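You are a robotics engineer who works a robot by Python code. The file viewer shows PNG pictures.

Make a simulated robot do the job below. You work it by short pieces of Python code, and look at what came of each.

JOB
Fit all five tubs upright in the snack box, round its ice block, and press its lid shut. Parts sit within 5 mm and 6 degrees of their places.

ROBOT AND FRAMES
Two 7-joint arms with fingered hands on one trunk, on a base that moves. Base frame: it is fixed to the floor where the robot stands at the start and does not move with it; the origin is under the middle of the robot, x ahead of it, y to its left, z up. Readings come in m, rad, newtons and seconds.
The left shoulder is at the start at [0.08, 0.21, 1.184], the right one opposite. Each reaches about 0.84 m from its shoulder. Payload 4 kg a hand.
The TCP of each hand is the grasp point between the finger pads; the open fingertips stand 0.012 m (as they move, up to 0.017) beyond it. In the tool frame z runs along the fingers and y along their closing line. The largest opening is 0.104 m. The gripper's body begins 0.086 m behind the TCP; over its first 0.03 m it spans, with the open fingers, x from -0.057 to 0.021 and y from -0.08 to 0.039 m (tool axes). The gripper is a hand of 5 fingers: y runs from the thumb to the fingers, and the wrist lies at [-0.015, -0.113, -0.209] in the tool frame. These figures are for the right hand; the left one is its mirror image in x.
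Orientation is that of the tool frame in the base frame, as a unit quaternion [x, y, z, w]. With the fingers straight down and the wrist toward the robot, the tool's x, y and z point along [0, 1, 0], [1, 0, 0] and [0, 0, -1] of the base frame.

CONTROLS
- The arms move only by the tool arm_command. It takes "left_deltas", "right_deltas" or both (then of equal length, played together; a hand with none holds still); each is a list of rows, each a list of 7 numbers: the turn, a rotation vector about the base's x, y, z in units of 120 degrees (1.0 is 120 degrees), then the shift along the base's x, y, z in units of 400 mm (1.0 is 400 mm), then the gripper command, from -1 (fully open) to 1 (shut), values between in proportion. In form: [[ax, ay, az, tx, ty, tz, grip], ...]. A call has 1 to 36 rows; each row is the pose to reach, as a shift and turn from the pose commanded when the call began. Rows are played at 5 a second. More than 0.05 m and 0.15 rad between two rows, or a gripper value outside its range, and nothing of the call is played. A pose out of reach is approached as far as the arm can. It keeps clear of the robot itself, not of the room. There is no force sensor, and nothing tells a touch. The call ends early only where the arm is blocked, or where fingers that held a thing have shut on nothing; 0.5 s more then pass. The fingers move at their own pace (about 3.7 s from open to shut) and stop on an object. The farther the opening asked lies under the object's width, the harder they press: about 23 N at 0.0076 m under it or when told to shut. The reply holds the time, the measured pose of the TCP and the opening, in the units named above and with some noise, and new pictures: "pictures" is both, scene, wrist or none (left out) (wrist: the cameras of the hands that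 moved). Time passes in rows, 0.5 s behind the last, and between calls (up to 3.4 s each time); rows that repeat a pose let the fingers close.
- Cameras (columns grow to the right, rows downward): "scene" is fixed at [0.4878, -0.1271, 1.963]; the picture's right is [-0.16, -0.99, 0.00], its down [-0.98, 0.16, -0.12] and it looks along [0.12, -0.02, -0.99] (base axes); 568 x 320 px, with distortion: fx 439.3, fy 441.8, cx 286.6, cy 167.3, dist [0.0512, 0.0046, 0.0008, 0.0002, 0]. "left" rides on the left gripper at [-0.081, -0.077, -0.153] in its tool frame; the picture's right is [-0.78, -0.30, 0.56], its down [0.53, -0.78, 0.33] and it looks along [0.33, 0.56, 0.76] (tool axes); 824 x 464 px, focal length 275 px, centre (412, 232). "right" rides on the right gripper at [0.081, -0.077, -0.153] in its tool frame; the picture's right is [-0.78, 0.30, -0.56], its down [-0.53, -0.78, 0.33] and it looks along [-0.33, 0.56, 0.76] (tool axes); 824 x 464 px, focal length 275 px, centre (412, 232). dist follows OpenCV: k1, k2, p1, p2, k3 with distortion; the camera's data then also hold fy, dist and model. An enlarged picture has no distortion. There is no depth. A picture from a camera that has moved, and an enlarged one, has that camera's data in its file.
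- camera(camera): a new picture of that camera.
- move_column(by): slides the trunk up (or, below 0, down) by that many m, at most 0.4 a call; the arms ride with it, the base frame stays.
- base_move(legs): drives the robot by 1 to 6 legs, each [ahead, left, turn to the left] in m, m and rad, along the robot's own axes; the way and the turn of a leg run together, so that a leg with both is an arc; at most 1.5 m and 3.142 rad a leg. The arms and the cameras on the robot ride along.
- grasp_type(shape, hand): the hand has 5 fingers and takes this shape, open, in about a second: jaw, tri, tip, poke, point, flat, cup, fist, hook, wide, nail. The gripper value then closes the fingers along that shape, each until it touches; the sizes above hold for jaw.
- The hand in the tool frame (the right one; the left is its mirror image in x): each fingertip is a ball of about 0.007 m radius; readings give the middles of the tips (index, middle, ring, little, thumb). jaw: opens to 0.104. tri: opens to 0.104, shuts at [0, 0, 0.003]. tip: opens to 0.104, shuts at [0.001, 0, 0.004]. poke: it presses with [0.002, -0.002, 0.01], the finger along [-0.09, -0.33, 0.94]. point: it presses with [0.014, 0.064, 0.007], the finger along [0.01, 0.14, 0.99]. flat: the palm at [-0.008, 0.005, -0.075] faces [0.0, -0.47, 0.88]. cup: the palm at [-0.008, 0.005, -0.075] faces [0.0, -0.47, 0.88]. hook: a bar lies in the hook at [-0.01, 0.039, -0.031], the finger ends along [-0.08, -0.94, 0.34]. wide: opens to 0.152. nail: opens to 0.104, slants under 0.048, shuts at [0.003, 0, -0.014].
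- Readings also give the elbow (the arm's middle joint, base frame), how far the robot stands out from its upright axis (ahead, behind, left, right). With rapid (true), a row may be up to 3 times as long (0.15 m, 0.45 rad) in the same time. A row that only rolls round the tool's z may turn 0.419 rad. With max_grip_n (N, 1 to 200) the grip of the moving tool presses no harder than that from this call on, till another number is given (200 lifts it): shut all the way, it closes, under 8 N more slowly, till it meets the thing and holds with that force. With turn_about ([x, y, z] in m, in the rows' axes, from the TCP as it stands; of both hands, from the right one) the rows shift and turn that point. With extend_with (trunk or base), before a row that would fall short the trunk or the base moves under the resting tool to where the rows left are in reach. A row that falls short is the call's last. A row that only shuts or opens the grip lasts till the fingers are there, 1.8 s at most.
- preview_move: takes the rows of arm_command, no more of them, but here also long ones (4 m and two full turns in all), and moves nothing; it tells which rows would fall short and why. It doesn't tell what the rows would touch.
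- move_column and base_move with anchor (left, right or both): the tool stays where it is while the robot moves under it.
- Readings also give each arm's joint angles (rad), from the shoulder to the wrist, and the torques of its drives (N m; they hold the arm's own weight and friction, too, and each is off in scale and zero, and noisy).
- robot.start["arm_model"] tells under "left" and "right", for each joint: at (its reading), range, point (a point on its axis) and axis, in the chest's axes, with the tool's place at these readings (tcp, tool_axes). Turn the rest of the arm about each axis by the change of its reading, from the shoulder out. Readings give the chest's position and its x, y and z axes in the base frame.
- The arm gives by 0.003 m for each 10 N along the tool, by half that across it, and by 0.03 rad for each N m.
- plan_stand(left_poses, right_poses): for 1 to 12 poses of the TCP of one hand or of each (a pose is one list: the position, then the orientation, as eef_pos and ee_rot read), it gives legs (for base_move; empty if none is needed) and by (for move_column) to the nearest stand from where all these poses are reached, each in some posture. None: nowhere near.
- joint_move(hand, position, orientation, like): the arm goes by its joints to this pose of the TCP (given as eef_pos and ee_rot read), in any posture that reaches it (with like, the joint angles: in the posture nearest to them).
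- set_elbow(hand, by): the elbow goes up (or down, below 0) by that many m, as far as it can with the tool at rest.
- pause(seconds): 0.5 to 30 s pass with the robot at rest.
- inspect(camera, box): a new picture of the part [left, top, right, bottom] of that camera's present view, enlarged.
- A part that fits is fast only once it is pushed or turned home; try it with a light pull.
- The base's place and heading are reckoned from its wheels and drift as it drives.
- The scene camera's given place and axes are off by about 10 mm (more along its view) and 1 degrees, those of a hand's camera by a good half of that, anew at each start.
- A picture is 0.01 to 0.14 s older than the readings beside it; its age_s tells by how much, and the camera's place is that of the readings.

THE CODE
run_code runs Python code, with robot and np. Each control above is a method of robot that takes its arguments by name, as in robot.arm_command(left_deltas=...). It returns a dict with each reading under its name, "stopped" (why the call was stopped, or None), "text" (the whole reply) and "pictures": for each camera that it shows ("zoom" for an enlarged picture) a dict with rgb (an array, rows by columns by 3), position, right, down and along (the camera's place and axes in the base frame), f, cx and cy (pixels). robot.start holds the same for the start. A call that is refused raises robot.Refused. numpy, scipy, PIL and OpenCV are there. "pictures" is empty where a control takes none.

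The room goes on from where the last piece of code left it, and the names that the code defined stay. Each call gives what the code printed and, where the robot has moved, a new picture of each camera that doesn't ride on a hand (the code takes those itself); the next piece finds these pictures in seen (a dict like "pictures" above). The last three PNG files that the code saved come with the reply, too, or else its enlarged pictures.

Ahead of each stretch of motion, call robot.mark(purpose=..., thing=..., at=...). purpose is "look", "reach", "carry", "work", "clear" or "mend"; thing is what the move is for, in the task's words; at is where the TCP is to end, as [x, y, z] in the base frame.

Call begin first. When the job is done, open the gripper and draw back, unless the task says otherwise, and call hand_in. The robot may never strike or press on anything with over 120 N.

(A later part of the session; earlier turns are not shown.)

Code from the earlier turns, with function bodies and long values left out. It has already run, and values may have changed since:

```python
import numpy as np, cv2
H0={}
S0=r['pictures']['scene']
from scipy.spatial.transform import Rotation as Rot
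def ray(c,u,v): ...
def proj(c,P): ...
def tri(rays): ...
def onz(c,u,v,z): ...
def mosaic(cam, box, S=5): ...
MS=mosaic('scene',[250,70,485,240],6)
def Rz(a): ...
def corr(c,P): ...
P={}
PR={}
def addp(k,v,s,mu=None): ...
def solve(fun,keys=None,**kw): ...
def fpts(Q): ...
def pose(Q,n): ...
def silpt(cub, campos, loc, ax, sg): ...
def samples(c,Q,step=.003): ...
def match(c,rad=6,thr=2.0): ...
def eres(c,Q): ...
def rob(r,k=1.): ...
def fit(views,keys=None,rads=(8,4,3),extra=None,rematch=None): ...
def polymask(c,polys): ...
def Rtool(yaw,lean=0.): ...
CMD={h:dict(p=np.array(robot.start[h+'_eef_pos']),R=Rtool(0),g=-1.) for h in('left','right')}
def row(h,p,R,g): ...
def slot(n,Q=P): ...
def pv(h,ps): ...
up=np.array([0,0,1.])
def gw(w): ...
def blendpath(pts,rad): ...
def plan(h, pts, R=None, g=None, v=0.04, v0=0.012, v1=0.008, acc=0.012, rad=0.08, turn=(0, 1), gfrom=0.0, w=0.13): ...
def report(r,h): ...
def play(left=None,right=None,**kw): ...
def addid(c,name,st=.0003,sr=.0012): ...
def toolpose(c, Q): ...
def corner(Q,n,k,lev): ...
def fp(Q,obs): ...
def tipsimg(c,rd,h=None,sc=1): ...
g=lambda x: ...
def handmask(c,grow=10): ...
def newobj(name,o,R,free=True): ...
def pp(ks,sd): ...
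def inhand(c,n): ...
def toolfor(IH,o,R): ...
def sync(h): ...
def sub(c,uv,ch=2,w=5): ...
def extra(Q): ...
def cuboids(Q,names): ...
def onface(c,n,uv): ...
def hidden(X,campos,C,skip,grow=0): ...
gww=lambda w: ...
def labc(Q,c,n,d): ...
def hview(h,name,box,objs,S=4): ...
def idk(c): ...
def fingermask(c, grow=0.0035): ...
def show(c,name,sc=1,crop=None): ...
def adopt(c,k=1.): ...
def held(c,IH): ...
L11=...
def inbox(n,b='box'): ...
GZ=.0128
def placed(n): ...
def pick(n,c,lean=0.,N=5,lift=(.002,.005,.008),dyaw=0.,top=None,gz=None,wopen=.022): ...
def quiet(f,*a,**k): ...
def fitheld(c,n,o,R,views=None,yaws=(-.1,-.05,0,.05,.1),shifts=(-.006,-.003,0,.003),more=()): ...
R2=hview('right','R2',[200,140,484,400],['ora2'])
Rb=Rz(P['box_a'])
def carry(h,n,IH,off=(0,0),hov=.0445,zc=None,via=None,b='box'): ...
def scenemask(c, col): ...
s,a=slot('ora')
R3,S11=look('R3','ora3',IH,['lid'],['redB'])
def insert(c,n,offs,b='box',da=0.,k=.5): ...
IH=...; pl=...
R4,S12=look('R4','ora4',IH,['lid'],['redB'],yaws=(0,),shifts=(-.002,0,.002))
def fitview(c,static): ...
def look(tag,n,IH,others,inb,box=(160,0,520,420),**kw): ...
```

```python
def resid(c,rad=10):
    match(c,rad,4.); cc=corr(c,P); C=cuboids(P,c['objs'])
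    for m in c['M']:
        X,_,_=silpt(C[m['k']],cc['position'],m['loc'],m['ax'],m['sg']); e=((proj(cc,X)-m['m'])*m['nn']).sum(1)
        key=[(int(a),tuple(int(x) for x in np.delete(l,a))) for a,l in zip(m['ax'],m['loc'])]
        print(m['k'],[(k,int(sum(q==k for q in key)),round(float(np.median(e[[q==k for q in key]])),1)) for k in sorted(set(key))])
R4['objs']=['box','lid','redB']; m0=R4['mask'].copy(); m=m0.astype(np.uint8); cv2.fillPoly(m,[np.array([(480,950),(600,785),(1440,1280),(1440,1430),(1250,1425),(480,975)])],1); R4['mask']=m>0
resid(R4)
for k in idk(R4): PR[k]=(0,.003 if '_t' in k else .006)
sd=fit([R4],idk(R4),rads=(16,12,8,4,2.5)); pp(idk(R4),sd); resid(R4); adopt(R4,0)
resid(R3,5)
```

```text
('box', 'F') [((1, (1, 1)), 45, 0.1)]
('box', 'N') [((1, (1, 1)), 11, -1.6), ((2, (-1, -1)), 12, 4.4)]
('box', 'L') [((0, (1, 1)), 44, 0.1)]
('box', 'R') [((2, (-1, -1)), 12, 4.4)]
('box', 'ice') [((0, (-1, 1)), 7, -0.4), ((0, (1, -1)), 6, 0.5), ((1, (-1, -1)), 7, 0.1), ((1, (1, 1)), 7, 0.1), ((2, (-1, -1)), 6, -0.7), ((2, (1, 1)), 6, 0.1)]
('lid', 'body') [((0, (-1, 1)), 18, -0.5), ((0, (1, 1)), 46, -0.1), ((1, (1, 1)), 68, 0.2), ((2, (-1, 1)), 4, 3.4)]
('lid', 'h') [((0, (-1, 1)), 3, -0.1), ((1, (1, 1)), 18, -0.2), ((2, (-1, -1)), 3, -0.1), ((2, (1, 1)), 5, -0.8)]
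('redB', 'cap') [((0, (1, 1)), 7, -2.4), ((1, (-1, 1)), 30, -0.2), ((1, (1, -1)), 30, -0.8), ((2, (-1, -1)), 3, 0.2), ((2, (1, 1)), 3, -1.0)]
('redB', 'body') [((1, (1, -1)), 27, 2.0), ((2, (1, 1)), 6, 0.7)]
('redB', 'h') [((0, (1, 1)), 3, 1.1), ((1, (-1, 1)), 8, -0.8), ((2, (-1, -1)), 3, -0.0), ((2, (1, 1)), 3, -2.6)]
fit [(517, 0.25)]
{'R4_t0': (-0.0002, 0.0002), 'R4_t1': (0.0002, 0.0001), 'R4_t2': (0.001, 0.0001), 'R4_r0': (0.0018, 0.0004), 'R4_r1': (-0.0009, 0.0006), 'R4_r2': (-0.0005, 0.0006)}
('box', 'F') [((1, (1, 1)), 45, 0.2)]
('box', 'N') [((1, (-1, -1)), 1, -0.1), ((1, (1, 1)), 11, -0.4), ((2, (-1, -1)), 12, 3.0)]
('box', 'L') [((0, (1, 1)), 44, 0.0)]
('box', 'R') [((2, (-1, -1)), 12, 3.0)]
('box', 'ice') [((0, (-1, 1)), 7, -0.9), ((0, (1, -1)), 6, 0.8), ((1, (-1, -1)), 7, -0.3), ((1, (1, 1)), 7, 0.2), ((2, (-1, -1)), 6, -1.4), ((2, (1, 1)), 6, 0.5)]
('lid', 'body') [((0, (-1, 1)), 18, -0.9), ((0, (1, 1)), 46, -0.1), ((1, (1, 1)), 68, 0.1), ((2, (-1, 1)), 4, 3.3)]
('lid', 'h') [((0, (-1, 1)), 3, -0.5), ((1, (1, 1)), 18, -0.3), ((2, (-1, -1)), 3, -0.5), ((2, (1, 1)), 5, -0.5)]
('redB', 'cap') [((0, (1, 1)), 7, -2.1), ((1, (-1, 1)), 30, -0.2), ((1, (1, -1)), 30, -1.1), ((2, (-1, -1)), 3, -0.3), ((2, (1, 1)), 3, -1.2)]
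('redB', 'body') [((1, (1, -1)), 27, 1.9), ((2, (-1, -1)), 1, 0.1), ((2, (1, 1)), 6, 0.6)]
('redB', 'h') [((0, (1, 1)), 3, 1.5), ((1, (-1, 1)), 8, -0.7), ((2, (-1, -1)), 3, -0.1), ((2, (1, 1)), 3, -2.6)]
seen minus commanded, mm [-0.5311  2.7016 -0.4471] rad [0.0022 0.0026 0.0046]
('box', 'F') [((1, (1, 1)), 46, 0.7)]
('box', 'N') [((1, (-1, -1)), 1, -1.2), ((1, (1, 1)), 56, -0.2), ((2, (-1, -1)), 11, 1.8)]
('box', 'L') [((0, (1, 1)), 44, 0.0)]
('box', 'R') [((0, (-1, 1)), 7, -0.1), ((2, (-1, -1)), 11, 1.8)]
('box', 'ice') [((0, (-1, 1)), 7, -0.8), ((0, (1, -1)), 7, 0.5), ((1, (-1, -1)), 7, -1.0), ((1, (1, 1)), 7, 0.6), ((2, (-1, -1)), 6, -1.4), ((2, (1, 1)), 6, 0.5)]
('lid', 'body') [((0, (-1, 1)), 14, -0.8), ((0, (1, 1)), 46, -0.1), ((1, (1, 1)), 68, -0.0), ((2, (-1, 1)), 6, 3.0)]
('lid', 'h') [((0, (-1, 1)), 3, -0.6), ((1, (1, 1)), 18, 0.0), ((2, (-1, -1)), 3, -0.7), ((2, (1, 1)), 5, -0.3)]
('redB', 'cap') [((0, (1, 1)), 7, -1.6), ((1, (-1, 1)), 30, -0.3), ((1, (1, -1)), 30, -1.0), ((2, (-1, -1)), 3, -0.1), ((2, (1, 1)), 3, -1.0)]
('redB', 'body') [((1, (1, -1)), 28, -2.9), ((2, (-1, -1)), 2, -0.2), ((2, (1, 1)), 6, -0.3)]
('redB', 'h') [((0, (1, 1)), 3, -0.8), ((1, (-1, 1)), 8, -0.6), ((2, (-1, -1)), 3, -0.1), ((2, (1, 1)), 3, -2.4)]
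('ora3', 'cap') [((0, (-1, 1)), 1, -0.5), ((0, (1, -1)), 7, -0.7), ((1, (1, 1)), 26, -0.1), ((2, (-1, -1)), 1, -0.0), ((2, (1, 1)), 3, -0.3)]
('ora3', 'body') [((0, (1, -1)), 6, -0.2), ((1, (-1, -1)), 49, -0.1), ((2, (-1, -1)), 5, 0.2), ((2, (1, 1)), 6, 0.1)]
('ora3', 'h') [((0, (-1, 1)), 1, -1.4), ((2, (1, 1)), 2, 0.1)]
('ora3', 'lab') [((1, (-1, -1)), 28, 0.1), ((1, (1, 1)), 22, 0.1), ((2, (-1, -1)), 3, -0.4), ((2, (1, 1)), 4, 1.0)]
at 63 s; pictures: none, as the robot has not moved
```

```python
cs=corr(S0,P); cr=corr(dict(H0['right'],id='R0'),P)
W=np.array([onz(cs,1214/3,622/3,0),onz(cs,1270/3,780/3,0),onz(cr,557/2,805/2,0),onz(cr,665/2,500/2,0),onz(corr(L11,P),912/.9,795/.9,0),onz(corr(L11,P),1290/.9,645/.9,0)])
nw=Rb[:,1]; print('wall',W@nw,'table end',onz(corr(MS,P),1355,665,P['zt'])@nw)
WALL=float((W@nw).max())
LE=np.radians(6); DY=np.radians(-4)
pr=np.array([P['gre_x'],P['gre_y'],P['zt']+P['tub_H']+GZ]); Rr=Rtool(P['gre_a']+DY,LE)
cl=(pr+Rr@[-.015,-.113,-.209])@nw-WALL; print('wrist centre to wall',cl); assert cl>.068
def release_and_go(h,nudge,pr,Rr,thing0,thing1,hover=.028,wopen=.024,zc=None,w1=.024):
    c=CMD[h]; p1=c['p']+Rb@np.array(nudge)/1000; R1=c['R']; zc=zc or p1[2]+.055
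    robot.mark(purpose='clear',thing=thing0,at=list(map(float,p1)))
    play(**{h:[(p1,R1,1.),(p1,R1,gw(wopen))]})
    robot.mark(purpose='reach',thing=thing1,at=list(map(float,pr)))
    pl=plan(h,[np.r_[p1[:2],zc],np.r_[pr[:2],zc],pr+hover*up],Rr,gw(w1),v=.035,v0=.006,v1=.004,acc=.008,rad=[.03,.04],turn=(.15,.85),gfrom=.2)
    pvw=robot.preview_move(**{h+'_deltas':[row(h,*q) for q in pl]}); assert 'every row is in reach' in pvw,pvw['text']
    return play(**{h:pl})
r=release_and_go('right',(0,-1.8,-.3),pr,Rr,'orange tub (breadsticks)','green tub (mints)')
def prelook(tag,objs):
    c=hview('right',tag,[100,0,500,400],objs,3); fingermask(c,.002); fitview(c,objs); adopt(c,0); show(c,'a'); return c
def scenecheck(inb,new):
    S=mosaic('scene',[250,135,400,245],6); S['objs']=['box']+inb; ks=placed(new)
    for n in inb:
        if n!=new: ks+=[n+'_'+k for k in 'xya']
    fit([S],ks,rads=(6,4,2.5))
    for n in inb: inbox(n)
    show(S,'b',1.6); return S
R5=prelook('R5',['box','gre','pur','yel']); S13=scenecheck(['redB','oraB'],'oraB')
```

```text
wall [-0.7118 -0.7105 -0.7072 -0.7071 -0.7058 -0.7054] table end -0.7015583333232159
wrist centre to wall 0.073881007888004
right t 64.9 stopped None pos [0.5164, -0.2748, 0.8887] err mm [-1.8856 -0.023  -0.0988] rot err [0.0012 0.0031 0.0028] w 0.0232
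  tips [[0.0092, 0.0191, 0.0046], [-0.0092, 0.0193, 0.0041], [-0.0252, -0.0074, -0.0572], [-0.0374, -0.0069, -0.0638], [-0.0003, -0.0205, 0.0033]] 
  q [1.051, 0.653, -1.023, 1.787, 0.6, -1.401, 0.017] tq [-0.07, 7.93, 2.52, 4.1, 0.04, 0.79, -0.01] elbow [0.1494, -0.3695, 0.9386] chest [0.0036, -0.0011, 1.1826] [0.0004, -0.0024, -0.002]
rows 2 {"right joints allow a turn about the tool's z of": [1.396, -3.142]}
right t 68.8 stopped None pos [0.6081, -0.5241, 0.8981] err mm [-0.1631  0.2703 -0.9093] rot err [-0.0011 -0.0038 -0.0012] w 0.0232
  tips [[0.0092, 0.0191, 0.0046], [-0.0092, 0.0193, 0.0041], [-0.0245, -0.0071, -0.0549], [-0.0367, -0.0077, -0.0622], [-0.0003, -0.0205, 0.0033]] 
  q [0.937, 1.154, -0.724, 0.73, 1.093, -1.22, -0.922] tq [0.02, 14.81, 2.25, 4.27, 0.59, 0.5, 0.01] elbow [0.2287, -0.4337, 1.0477] chest [0.0039, -0.0018, 1.1822] [0.0004, -0.0024, -0.002]
rows 14 {"right joints allow a turn about the tool's z of": [2.443, -0.349]}
view 451 [ 0.0001  0.0005 -0.0001 -0.0003  0.0018  0.0001]
seen minus commanded, mm [-0.2853 -0.4092 -0.6685] rad [-0.0021 -0.0051 -0.002 ]
fit [(756, 0.26)]
redB offset from slot (far,left,up) mm [ 0.7024  0.9556 -0.092 ] rot deg [0.     0.     0.0788]
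oraB offset from slot (far,left,up) mm [-0.6112 -0.6778  0.    ] rot deg [ 0.     0.    -0.295]
at 69 s; pictures: scene, a.png, b.png
```

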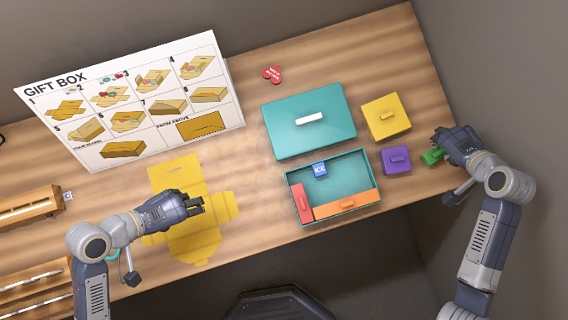

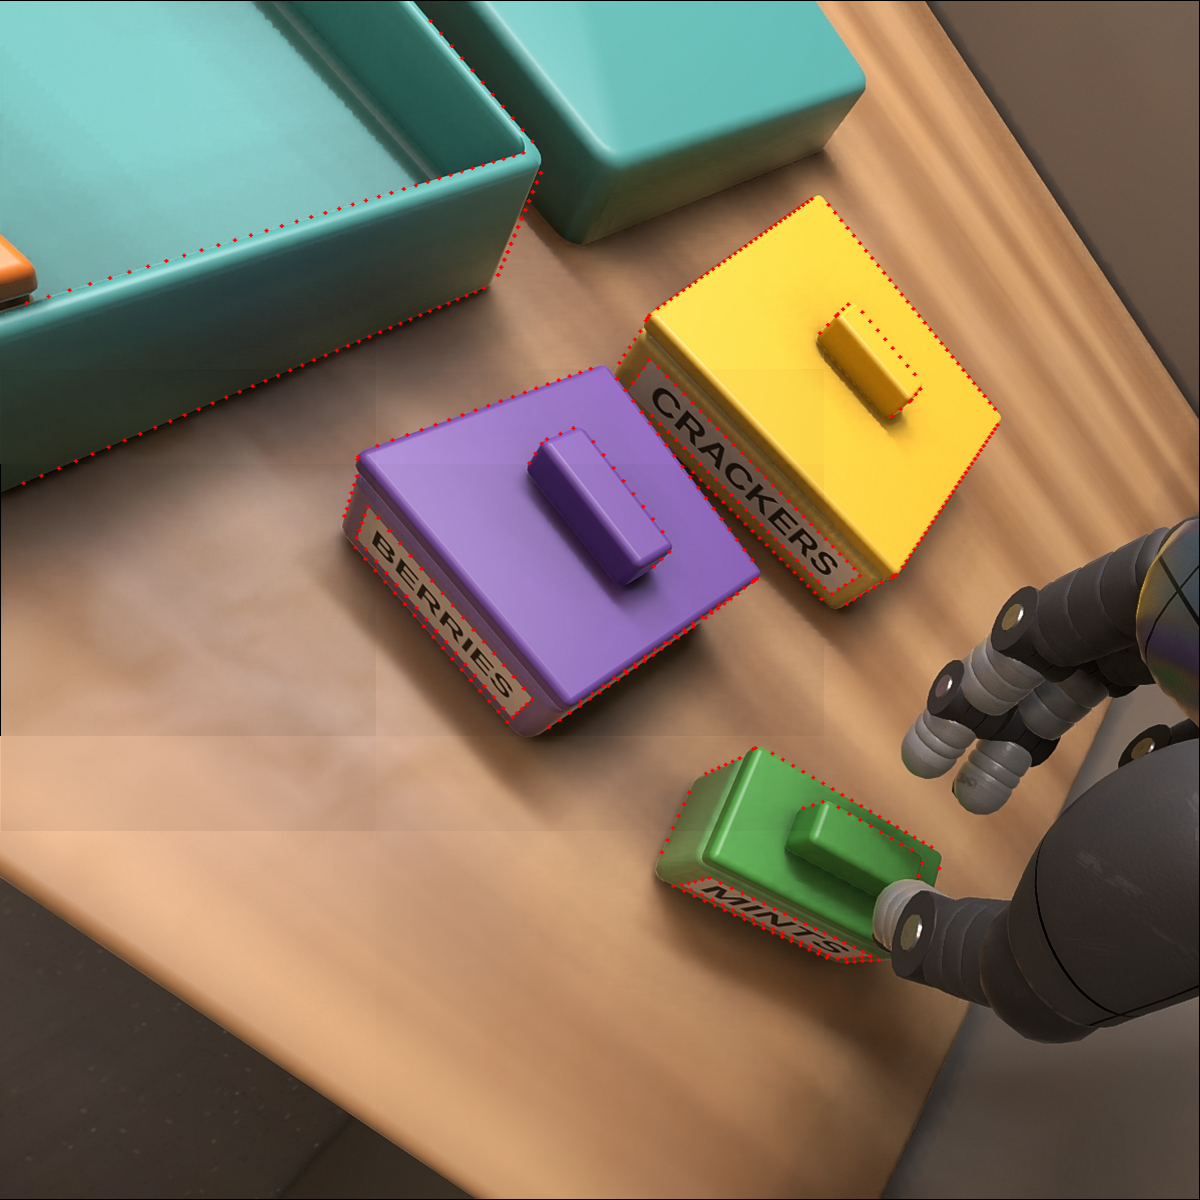

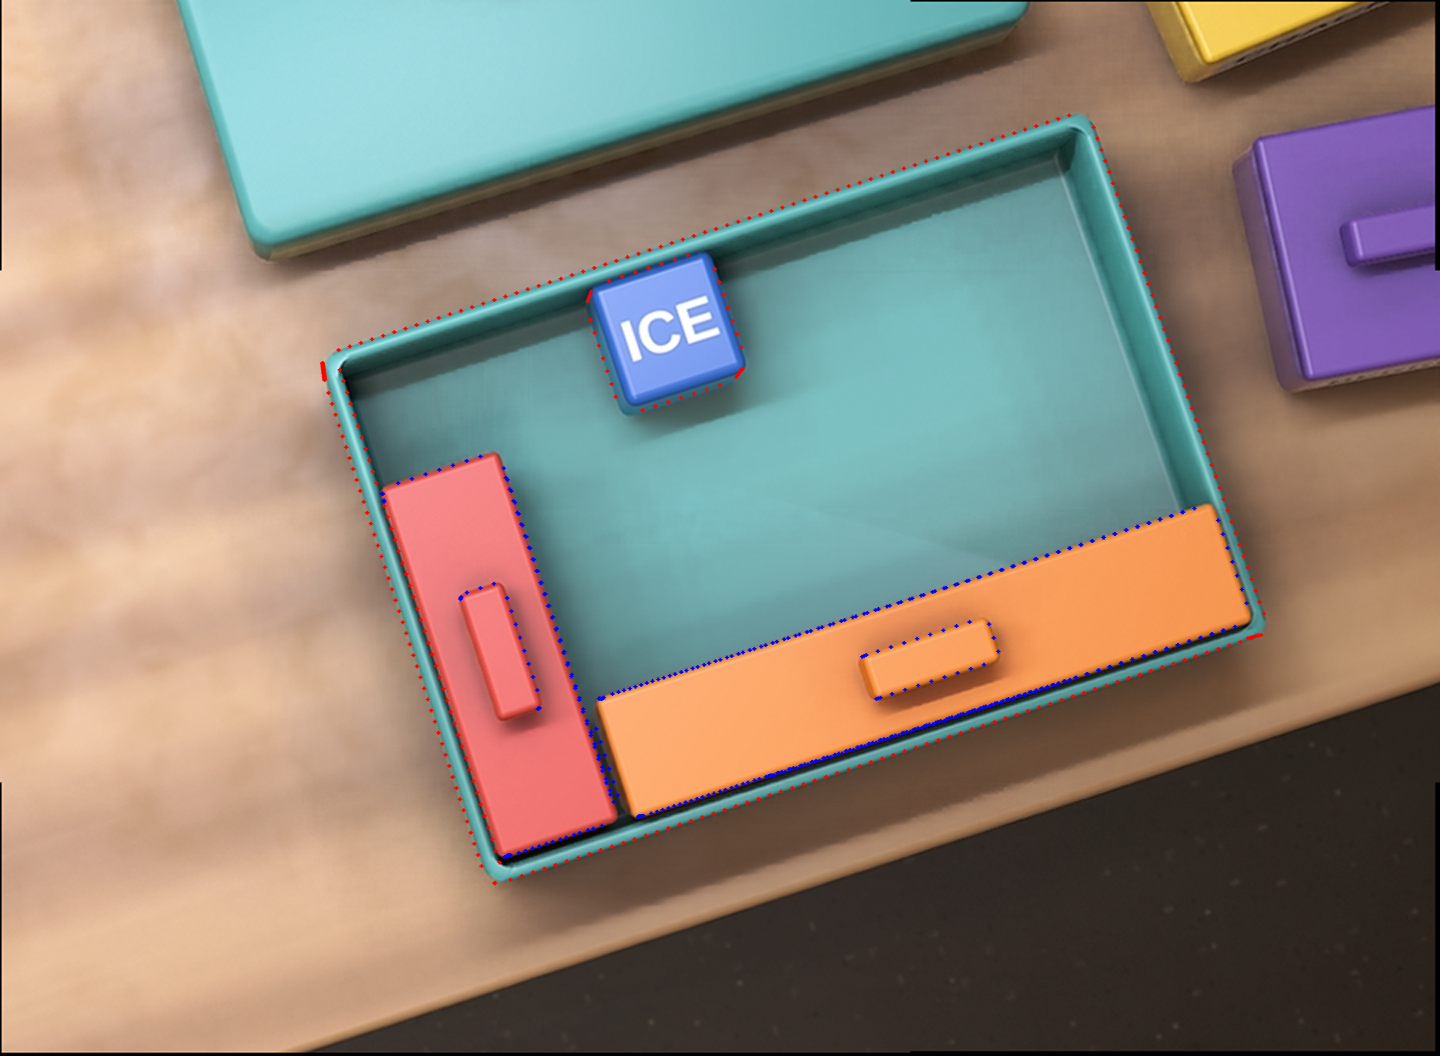

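```python
r=pick('gre',R5,lean=LE,dyaw=DY,gz=.013)
R6=hview('right','R6',[270,160,484,390],['gre2']); fingermask(R6,.002)
p,R=toolpose(R6,P); o,Ro=pose(P,'gre')
fitheld(R6,'gre2',o+.0075*up,Ro,yaws=(-.2,-.15,-.1,-.05,0,.05,.1)); show(R6,'a',1.5)
```

```text
seen minus commanded, mm [-0.2853 -0.4092 -0.6685] rad [-0.0021 -0.0051 -0.002 ]
right t 72.5 stopped None pos [0.6069, -0.5237, 0.8793] err mm [-1.3631  0.6703  0.0907] rot err [ 0.0012  0.0067 -0.0017] w 0.0078
  tips [[0.0083, 0.0102, 0.0037], [-0.0096, 0.0109, 0.0032], [-0.0242, -0.0058, -0.0628], [-0.0375, -0.0061, -0.0692], [0.0002, -0.0132, 0.0029]] 
  q [0.927, 1.129, -0.719, 0.705, 1.082, -1.199, -0.944] tq [0.07, 15.63, 2.11, 4.24, 0.64, 0.53, 0.04] elbow [0.2291, -0.4292, 1.0415] chest [0.0039, -0.0018, 1.1822] [0.0004, -0.0024, -0.002]
rows 13 {"right joints allow a turn about the tool's z of": [2.443, -0.349]}
fit [(81, 0.12)]
{'gre2_x': (0.6062, 0.0003), 'gre2_y': (-0.5264, 0.0002), 'gre2_a': (0.3848, 0.0032), 'gre2_z': (0.0085, 0.0004), 'gre2_rx': (-0.0204, 0.0072), 'gre2_ry': (0.0348, 0.0059)}
in hand mm [ 2.8235 -1.3704 50.6103] deg about tool xyz [ 1.5974  4.6022 -1.0814]
at 73 s; pictures: scene, a.png
```

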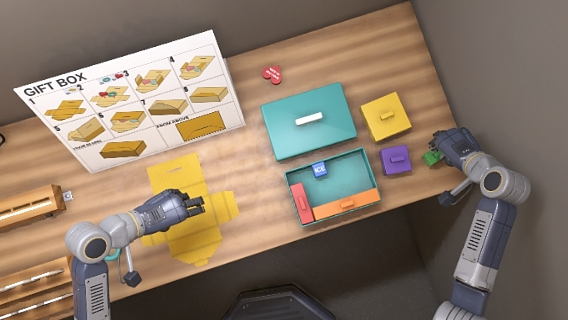

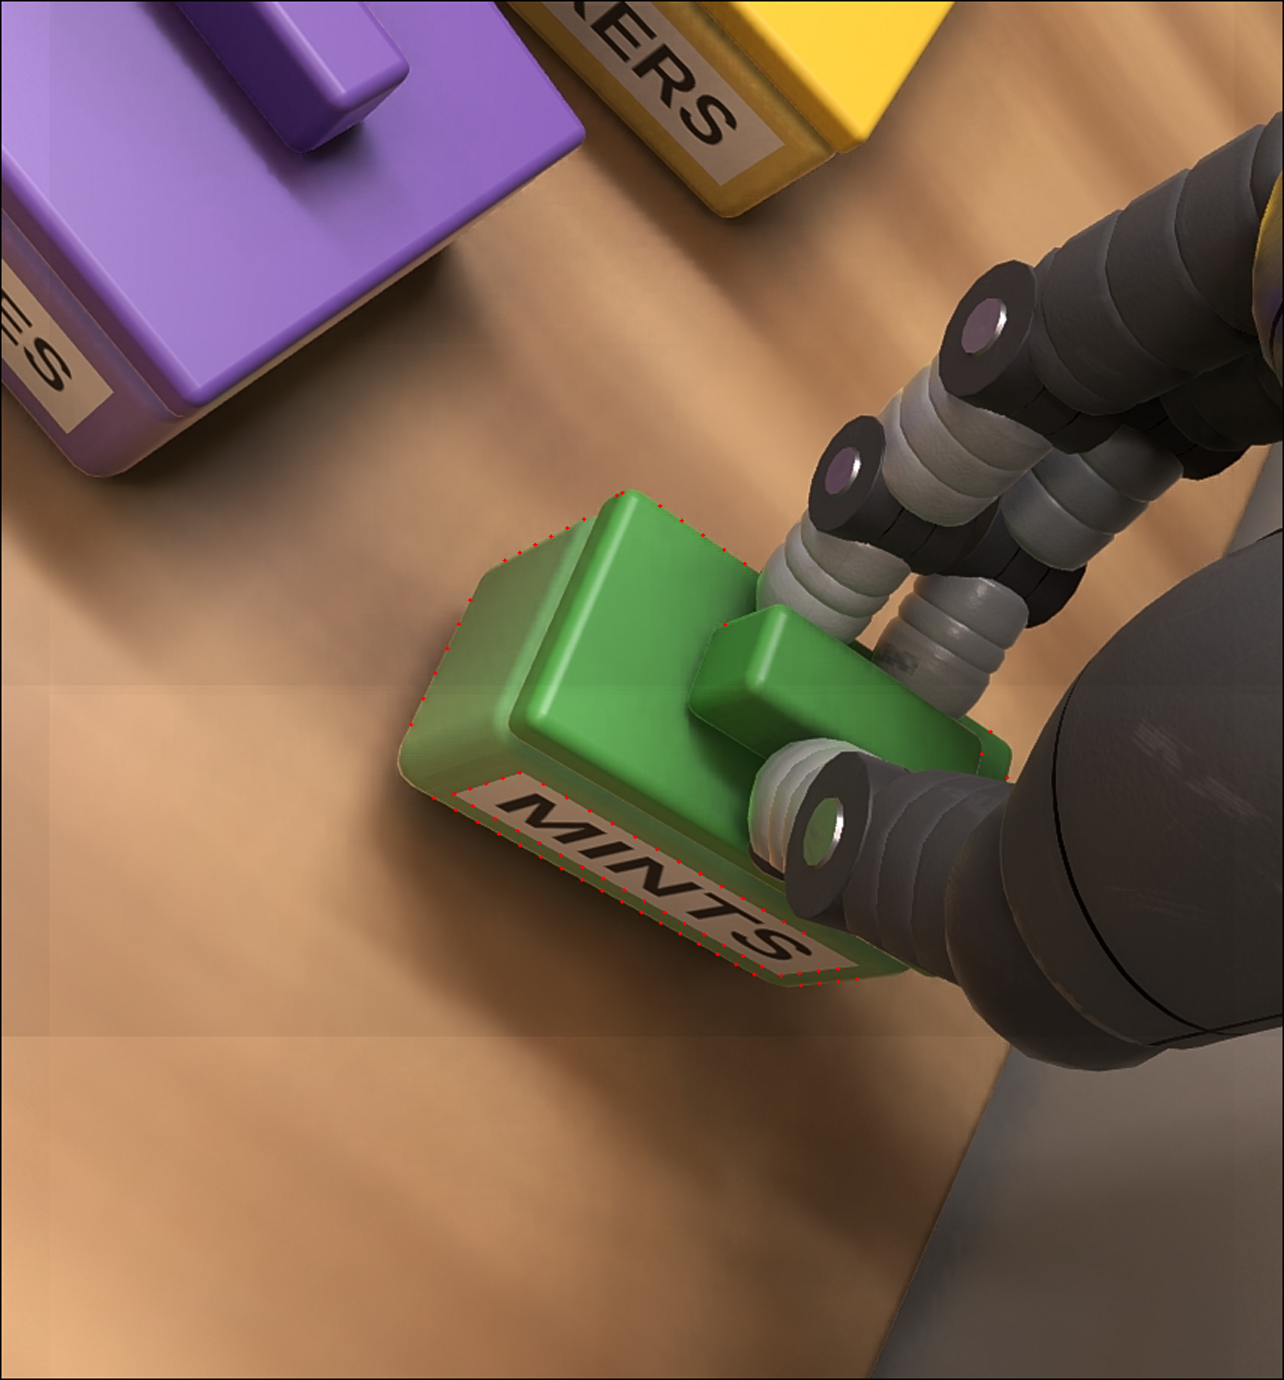

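```python
IH=inhand(R6,'gre2'); s,a=slot('gre')
robot.mark(purpose='carry',thing='green tub (mints)',at=list(map(float,s+.051*up)))
r=carry('right','gre',IH,off=(1,0),hov=.043,zc=s[2]+.051+.068)
R7,S14=look('R7','gre3',IH,['lid'],['redB','oraB'],box=(260,60,560,464))
LV=hview('left','LV1',[330,30,536,200],['box','redB','oraB','gre3'],6); fingermask(LV); show(LV,'c',1.1)
```

```text
right t 77.6 stopped None pos [0.6034, -0.1706, 0.9336] err mm [-0.951   1.0267  1.9884] rot err [-0.0018  0.0058 -0.0003] w 0.0089
  tips [[0.0082, 0.0103, 0.0043], [-0.0096, 0.0109, 0.0032], [-0.0252, -0.0049, -0.064], [-0.0375, -0.0061, -0.0692], [-0.0014, -0.0131, 0.003]] 
  q [0.562, 0.963, -0.997, 1.527, 0.511, -1.424, 0.394] tq [0.08, 11.33, 3.48, 3.79, -0.34, 0.77, -0.01] elbow [0.275, -0.3522, 1.0034] chest [0.0035, -0.0006, 1.1831] [0.0004, -0.0024, -0.002]
rows 21 {"right joints allow a turn about the tool's z of": [1.222, -2.094]}
view 195 [-0.0003 -0.0004 -0.0003 -0.0001 -0.0009 -0.0021]
fit [(412, 0.27), (396, 0.26)]
{'gre3_x': (0.6034, 0.0002), 'gre3_y': (-0.1708, 0.0003), 'gre3_a': (0.1836, 0.0033), 'gre3_z': (0.0622, 0.0004), 'gre3_rx': (0.0156, 0.0072), 'gre3_ry': (-0.0053, 0.0058)}
in hand mm [ 3.4383 -1.0432 50.8985] deg about tool xyz [ 0.9012  5.6549 -2.2434]
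seen minus commanded, mm [-1.2014  1.5726  1.8608] rad [-0.0033  0.0059  0.002 ]
gre3 offset from slot (far,left,up) mm [ 0.09    2.2086 44.534 ] rot deg [ 0.8997 -0.2917  1.3171]
at 78 s; pictures: scene, a.png, b.png, c.png
```

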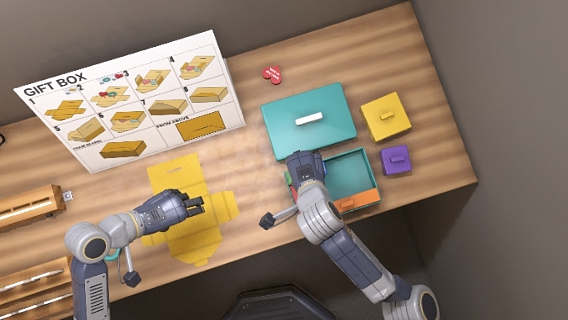

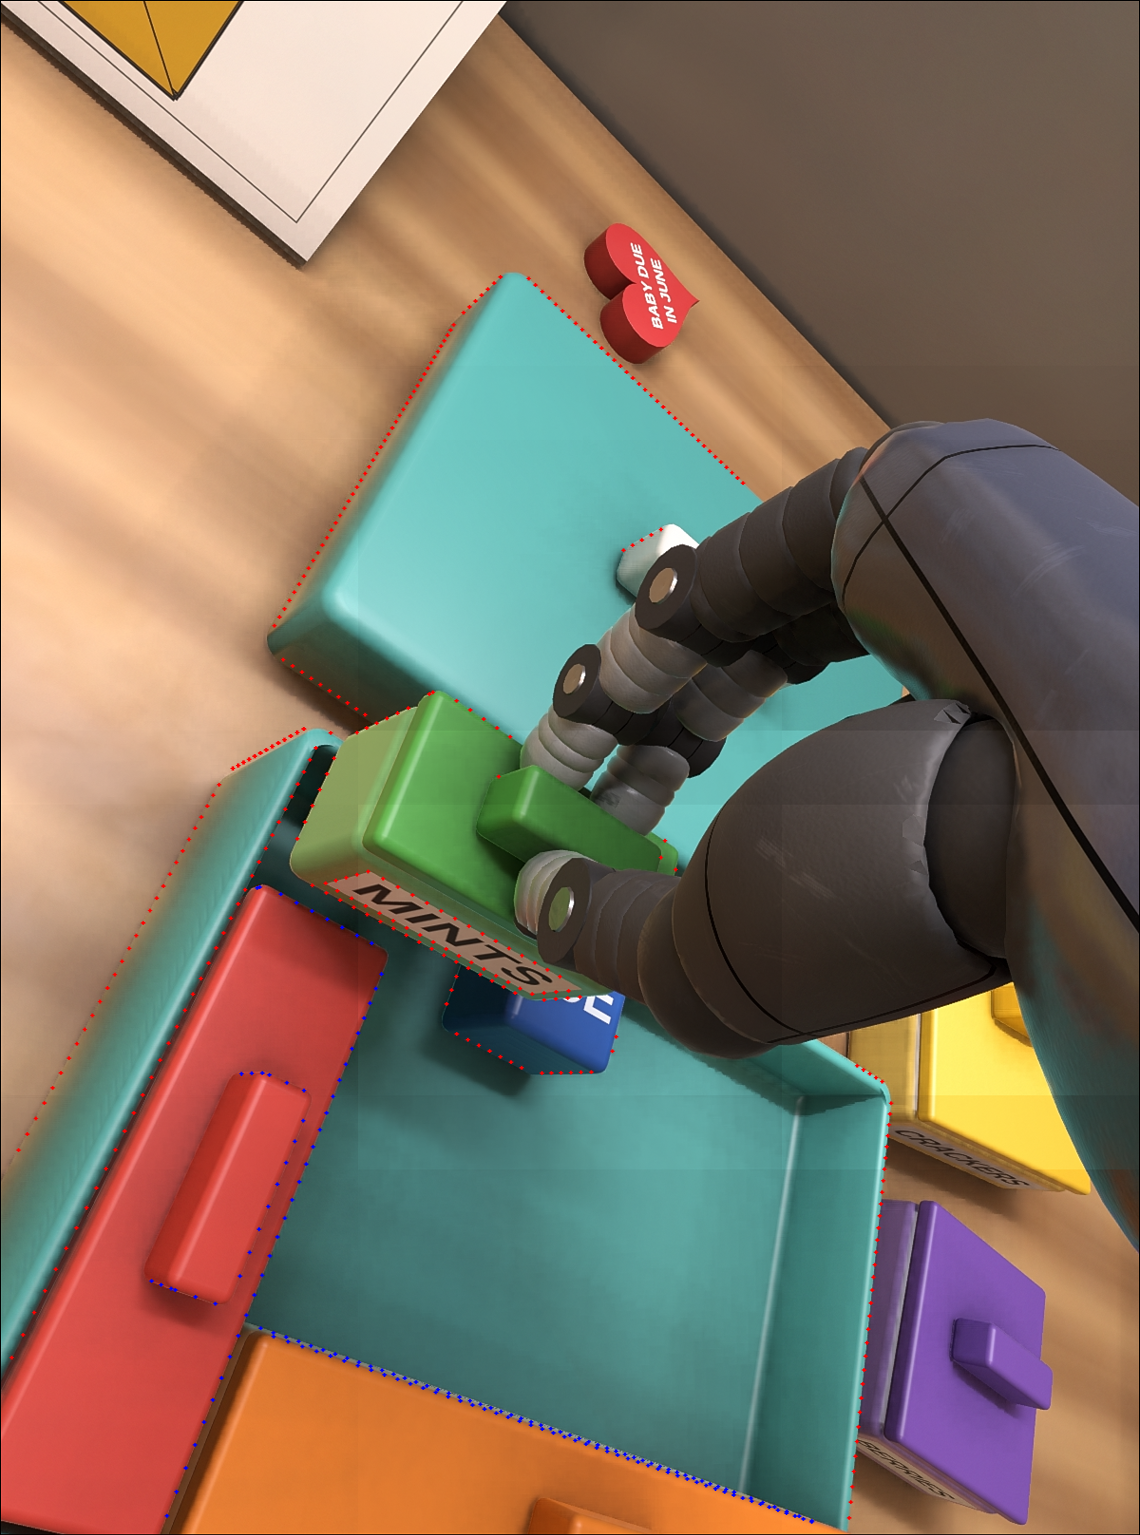

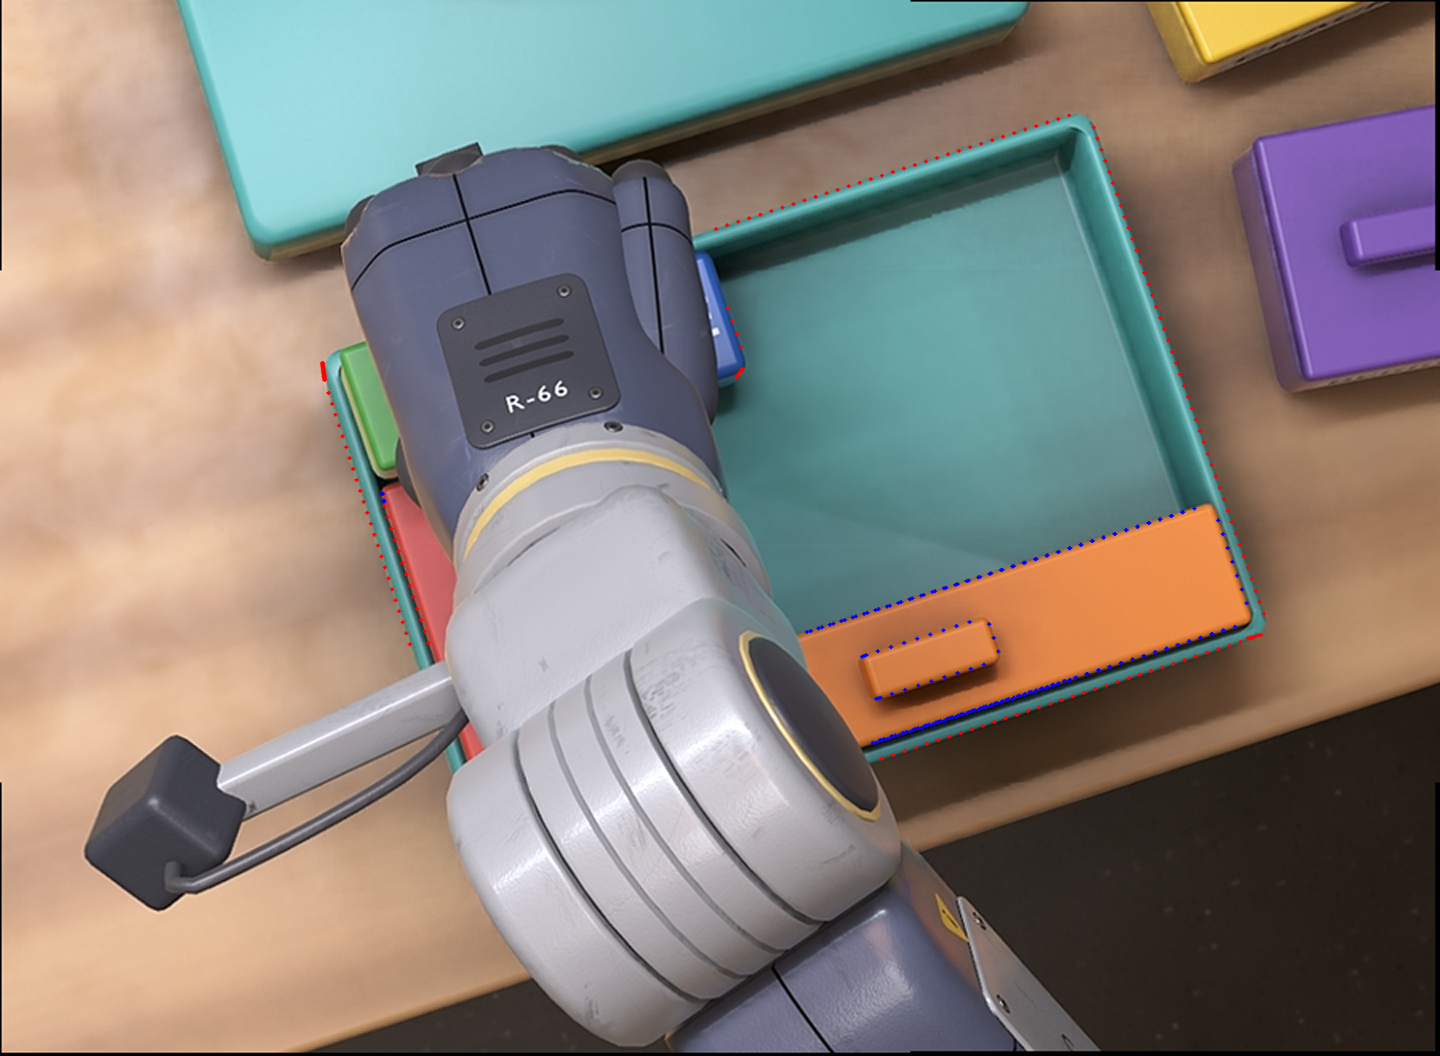

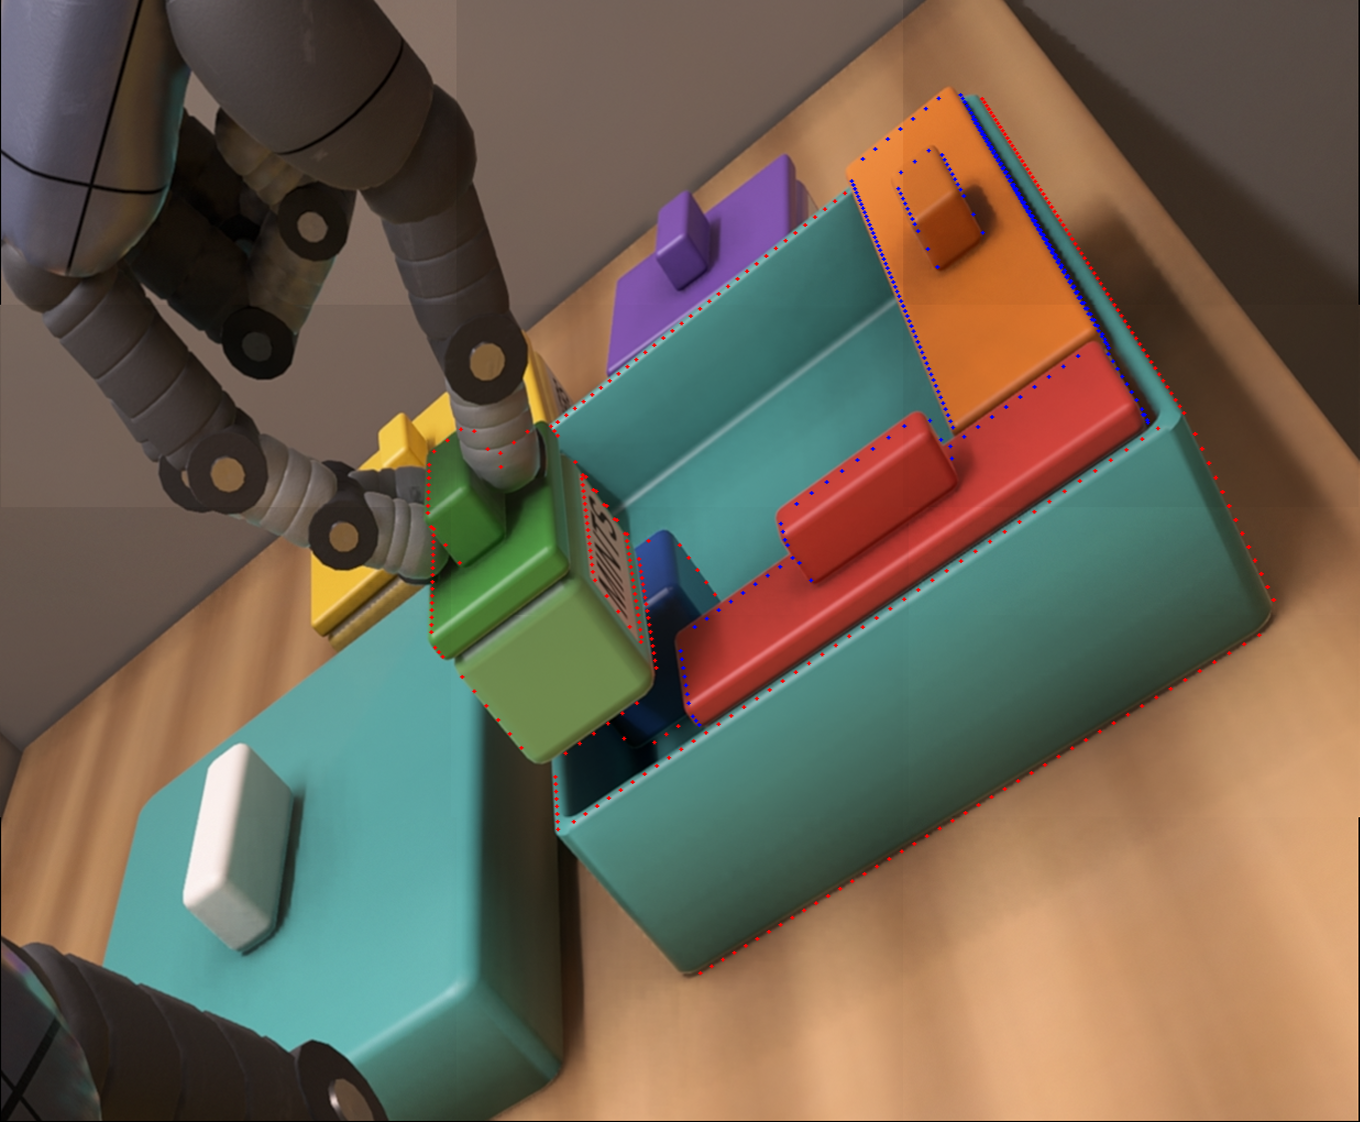

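```python
pl,IH=insert(R7,'gre3',[(1.2,.3,42.5),(1.3,0,40),(1.2,0,37.5),(.9,0,35.5),(.6,0,34.7)],k=.7)
r=play(right=pl)
def look(tag,n,IH,others,inb,box=(160,0,520,420),**kw):
    c=hview('right',tag,list(box),['box']+others+inb+[n]); fingermask(c,.002)
    l=hview('left',tag+'L',[330,30,536,200],['box']+inb+[n],6); fingermask(l)
    S=mosaic('scene',[250,135,400,245],6); S['objs']=['box']+inb+[n]; scenemask(S,None)
    newobj(n,*held(c,IH)); cb=cuboids(P,[n]); p,Rt=toolpose(c,P)
    m=l['mask'].astype(np.uint8); hp=np.array([[x,y,z] for x in(-.02,.02) for y in(-.022,.02) for z in(.011,)]+[[x,y,z] for x in(-.06,.03) for y in(-.06,.07) for z in(-.05,-.15)])
    cv2.fillConvexPoly(m,cv2.convexHull(proj(corr(l,P),p+hp@Rt.T).astype(np.int32)),1); l['mask']=m>0
    for v in(c,l):
        m0=v['mask'].copy(); cc=corr(v,P)
        pts=np.vstack([proj(cc,o+(np.array(np.meshgrid(*[[-1,1]]*3)).reshape(3,-1).T*(h+.003))@R.T) for o,R,h,_ in cb.values()])
        m=m0.astype(np.uint8); cv2.fillConvexPoly(m,cv2.convexHull(pts.astype(np.int32)),1); v['mask']=m>0
        fitview(v,v['objs'][:-1]); v['mask']=m0
    fitheld(c,n,*held(c,IH),views=[c,l,S],more=idk(c)+idk(l),**(kw or dict(yaws=(-.03,0,.03),shifts=(-.002,0,.002)))); adopt(c,0); inbox(n)
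    show(c,'a',.9); show(l,'b',1); return c,S
R8,S15=look('R8','gre4',IH,['lid','pur'],['redB','oraB'],box=(260,60,560,464))
```

```text
seen minus commanded, mm [-1.2014  1.5726  1.8608] rad [-0.0033  0.0059  0.002 ]
right t 79.0 stopped None pos [0.6039, -0.1697, 0.9221] err mm [-0.2612  1.6176 -1.5197] rot err [0.0006 0.004  0.0031] w 0.006
  tips [[0.0082, 0.0103, 0.0043], [-0.0096, 0.0109, 0.0032], [-0.0252, -0.0049, -0.064], [-0.0375, -0.0061, -0.0692], [-0.0001, -0.0128, 0.0038]] 
  q [0.555, 0.951, -1.012, 1.513, 0.476, -1.417, 0.412] tq [0.25, 11.32, 3.24, 3.95, -0.5, 0.72, 0.05] elbow [0.2735, -0.3522, 1.001] chest [0.0034, -0.0006, 1.1831] [0.0004, -0.0024, -0.002]
rows 5 {"right joints allow a turn about the tool's z of": [2.269, -2.094]}
view 270 [-0.0001 -0.0007  0.0007 -0.0012  0.0006 -0.0011]
view 234 [ 0.0017 -0.0001  0.0025  0.0016 -0.0006 -0.0001]
fit [(456, 0.16), (560, 0.5), (417, 0.25)]
{'gre4_x': (0.6067, 0.0002), 'gre4_y': (-0.1723, 0.0002), 'gre4_a': (0.169, 0.0025), 'gre4_z': (0.0516, 0.0003), 'gre4_rx': (-0.0018, 0.0071), 'gre4_ry': (-0.0593, 0.0048)}
in hand mm [ 2.1174  1.1898 49.8819] deg about tool xyz [-2.7459  5.666  -2.3609]
seen minus commanded, mm [ 0.3264  1.606  -1.9531] rad [-0.0013  0.004   0.0032]
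gre4 offset from slot (far,left,up) mm [ 3.145   0.2094 33.9215] rot deg [-0.0897 -3.396   0.4831]
at 79 s; pictures: scene, a.png, b.png
```

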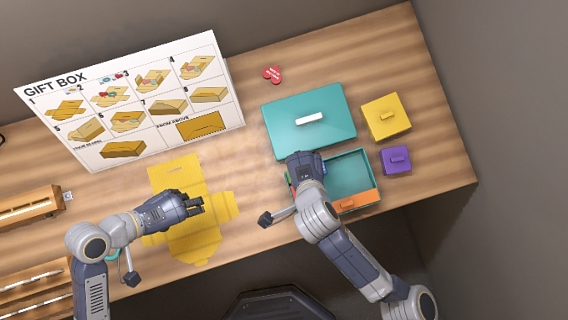

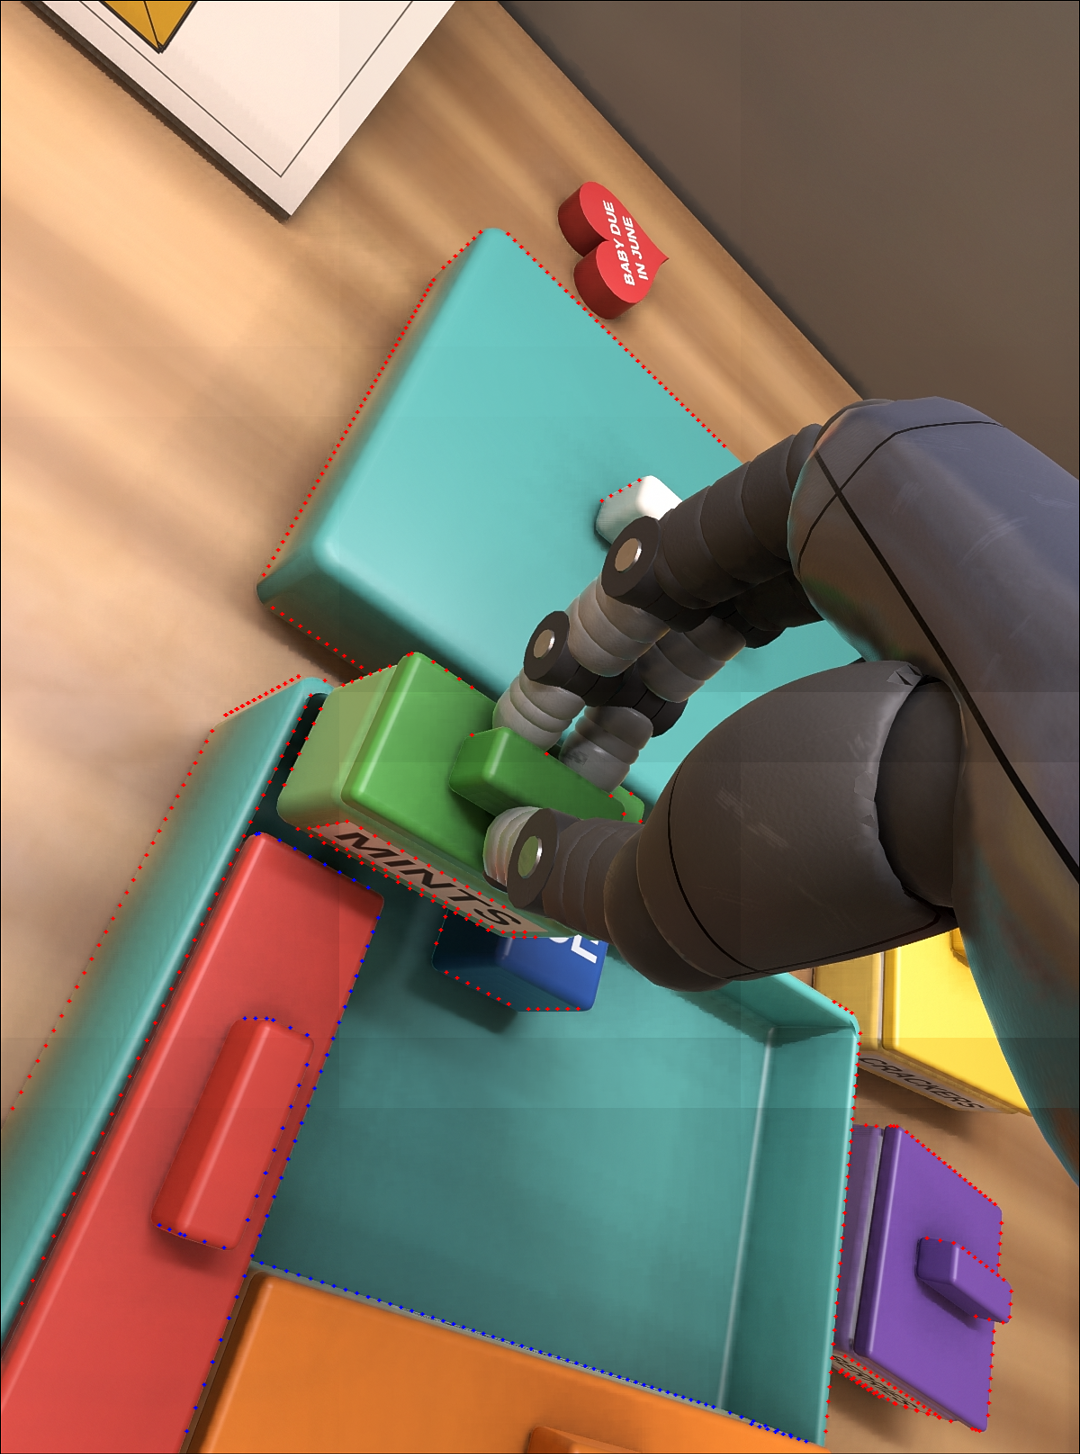

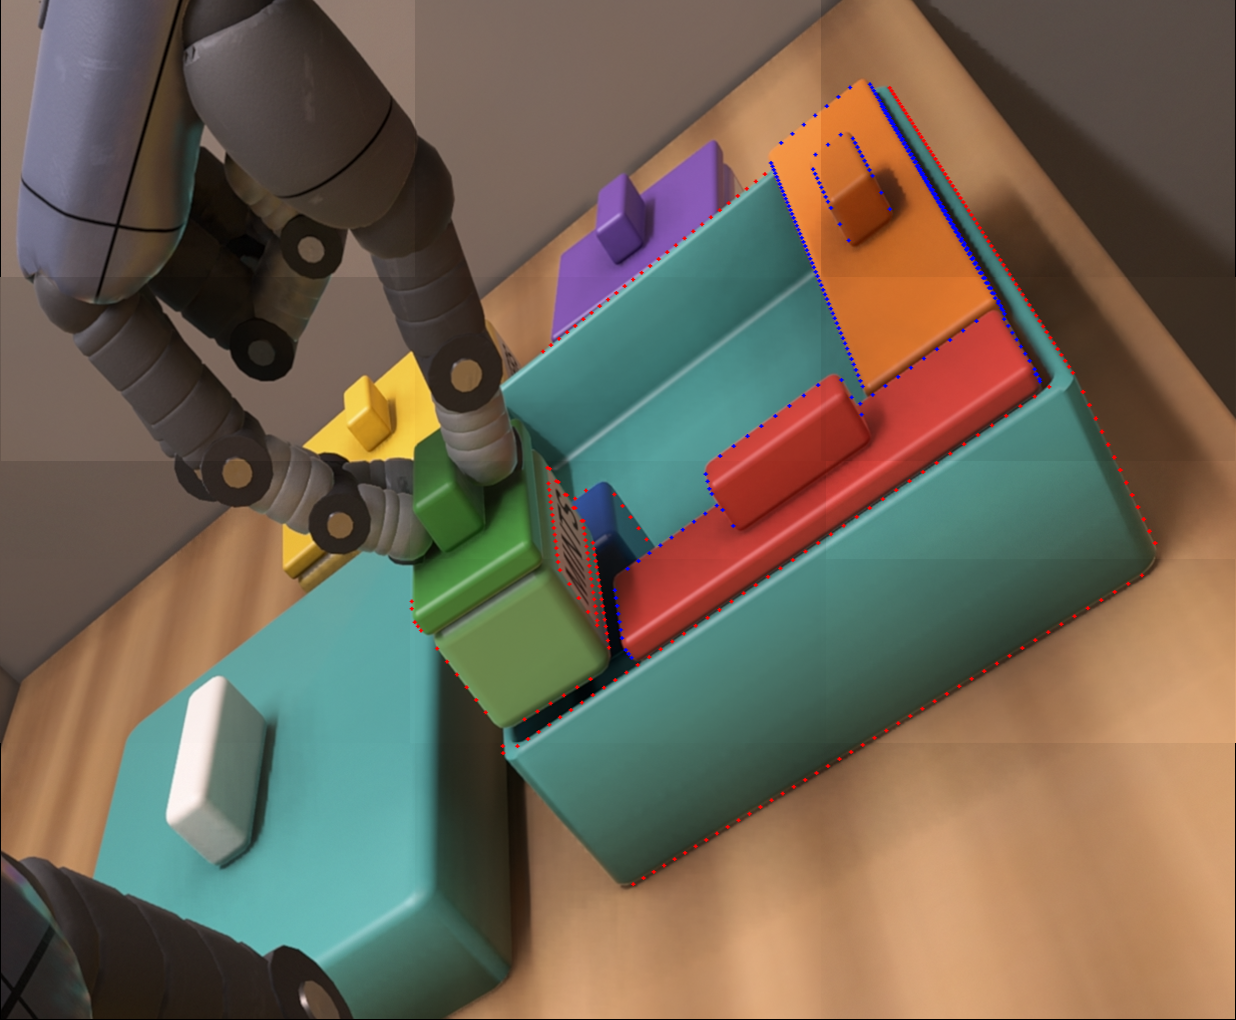

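```python
def insert2(c,n,offs,k=.8,kr=1.,da=0.):
    h=c['cam']; IH=inhand(c,n); adopt(c,k); s,a=slot(n[:3]); o,Ro=pose(P,n); pl=[]
    rv=Rot.from_matrix(Rz(a+da)@Ro.T).as_rotvec()
    for i,(f,l,z) in enumerate(offs):
        p,R=toolfor(IH,s+Rb@np.array([f,l,z])/1000,Rot.from_rotvec(rv*kr*min(1,(i+1)/2)).as_matrix()@Ro); pl.append((p,R,1.))
    return pl,IH
pl,IH=insert2(R8,'gre4',[(1.5,0,34.6),(-.2,-.1,34.4),(-.4,-.1,33.5),(-.4,-.1,31.5),(-.3,-.1,29),(-.2,-.1,26.5)],kr=.6)
r=play(right=pl)
R9,S16=look('R9','gre5',IH,['lid','pur'],['redB','oraB'],box=(260,60,560,464))
```

```text
seen minus commanded, mm [ 0.3264  1.606  -1.9531] rad [-0.0013  0.004   0.0032]
right t 80.5 stopped None pos [0.6036, -0.1742, 0.9165] err mm [ 0.5939 -3.8921  2.2214] rot err [ 0.0006 -0.0061 -0.0007] w 0.006
  tips [[0.0082, 0.0103, 0.0043], [-0.0096, 0.0109, 0.0032], [-0.0252, -0.0049, -0.064], [-0.0375, -0.0061, -0.0692], [-0.0001, -0.0128, 0.0038]] 
  q [0.541, 0.955, -1.011, 1.485, 0.483, -1.431, 0.408] tq [0.0, 11.39, 3.45, 3.62, -0.51, 0.65, 0.03] elbow [0.2752, -0.3486, 1.0064] chest [0.0034, -0.0006, 1.1831] [0.0004, -0.0024, -0.002]
rows 6 {"right joints allow a turn about the tool's z of": [2.269, -1.92]}
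view 271 [-0.0007 -0.0003 -0.0009  0.0005 -0.0003 -0.0001]
view 228 [ 0.0016 -0.      0.0023  0.0015 -0.0007  0.0002]
fit [(446, 0.14), (533, 0.51), (417, 0.25)]
{'gre5_x': (0.6043, 0.0002), 'gre5_y': (-0.1737, 0.0002), 'gre5_a': (0.1607, 0.0026), 'gre5_z': (0.0447, 0.0003), 'gre5_rx': (-0.0063, 0.0068), 'gre5_ry': (-0.0277, 0.0056)}
in hand mm [ 4.4876  2.0939 51.5123] deg about tool xyz [-2.5797  5.3686 -2.1725]
seen minus commanded, mm [-0.0462 -2.8449  2.4073] rad [ 0.0007 -0.0068  0.0001]
gre5 offset from slot (far,left,up) mm [ 0.6041 -0.7641 27.0377] rot deg [-0.3581 -1.5883  0.0047]
at 81 s; pictures: scene, a.png, b.png
```

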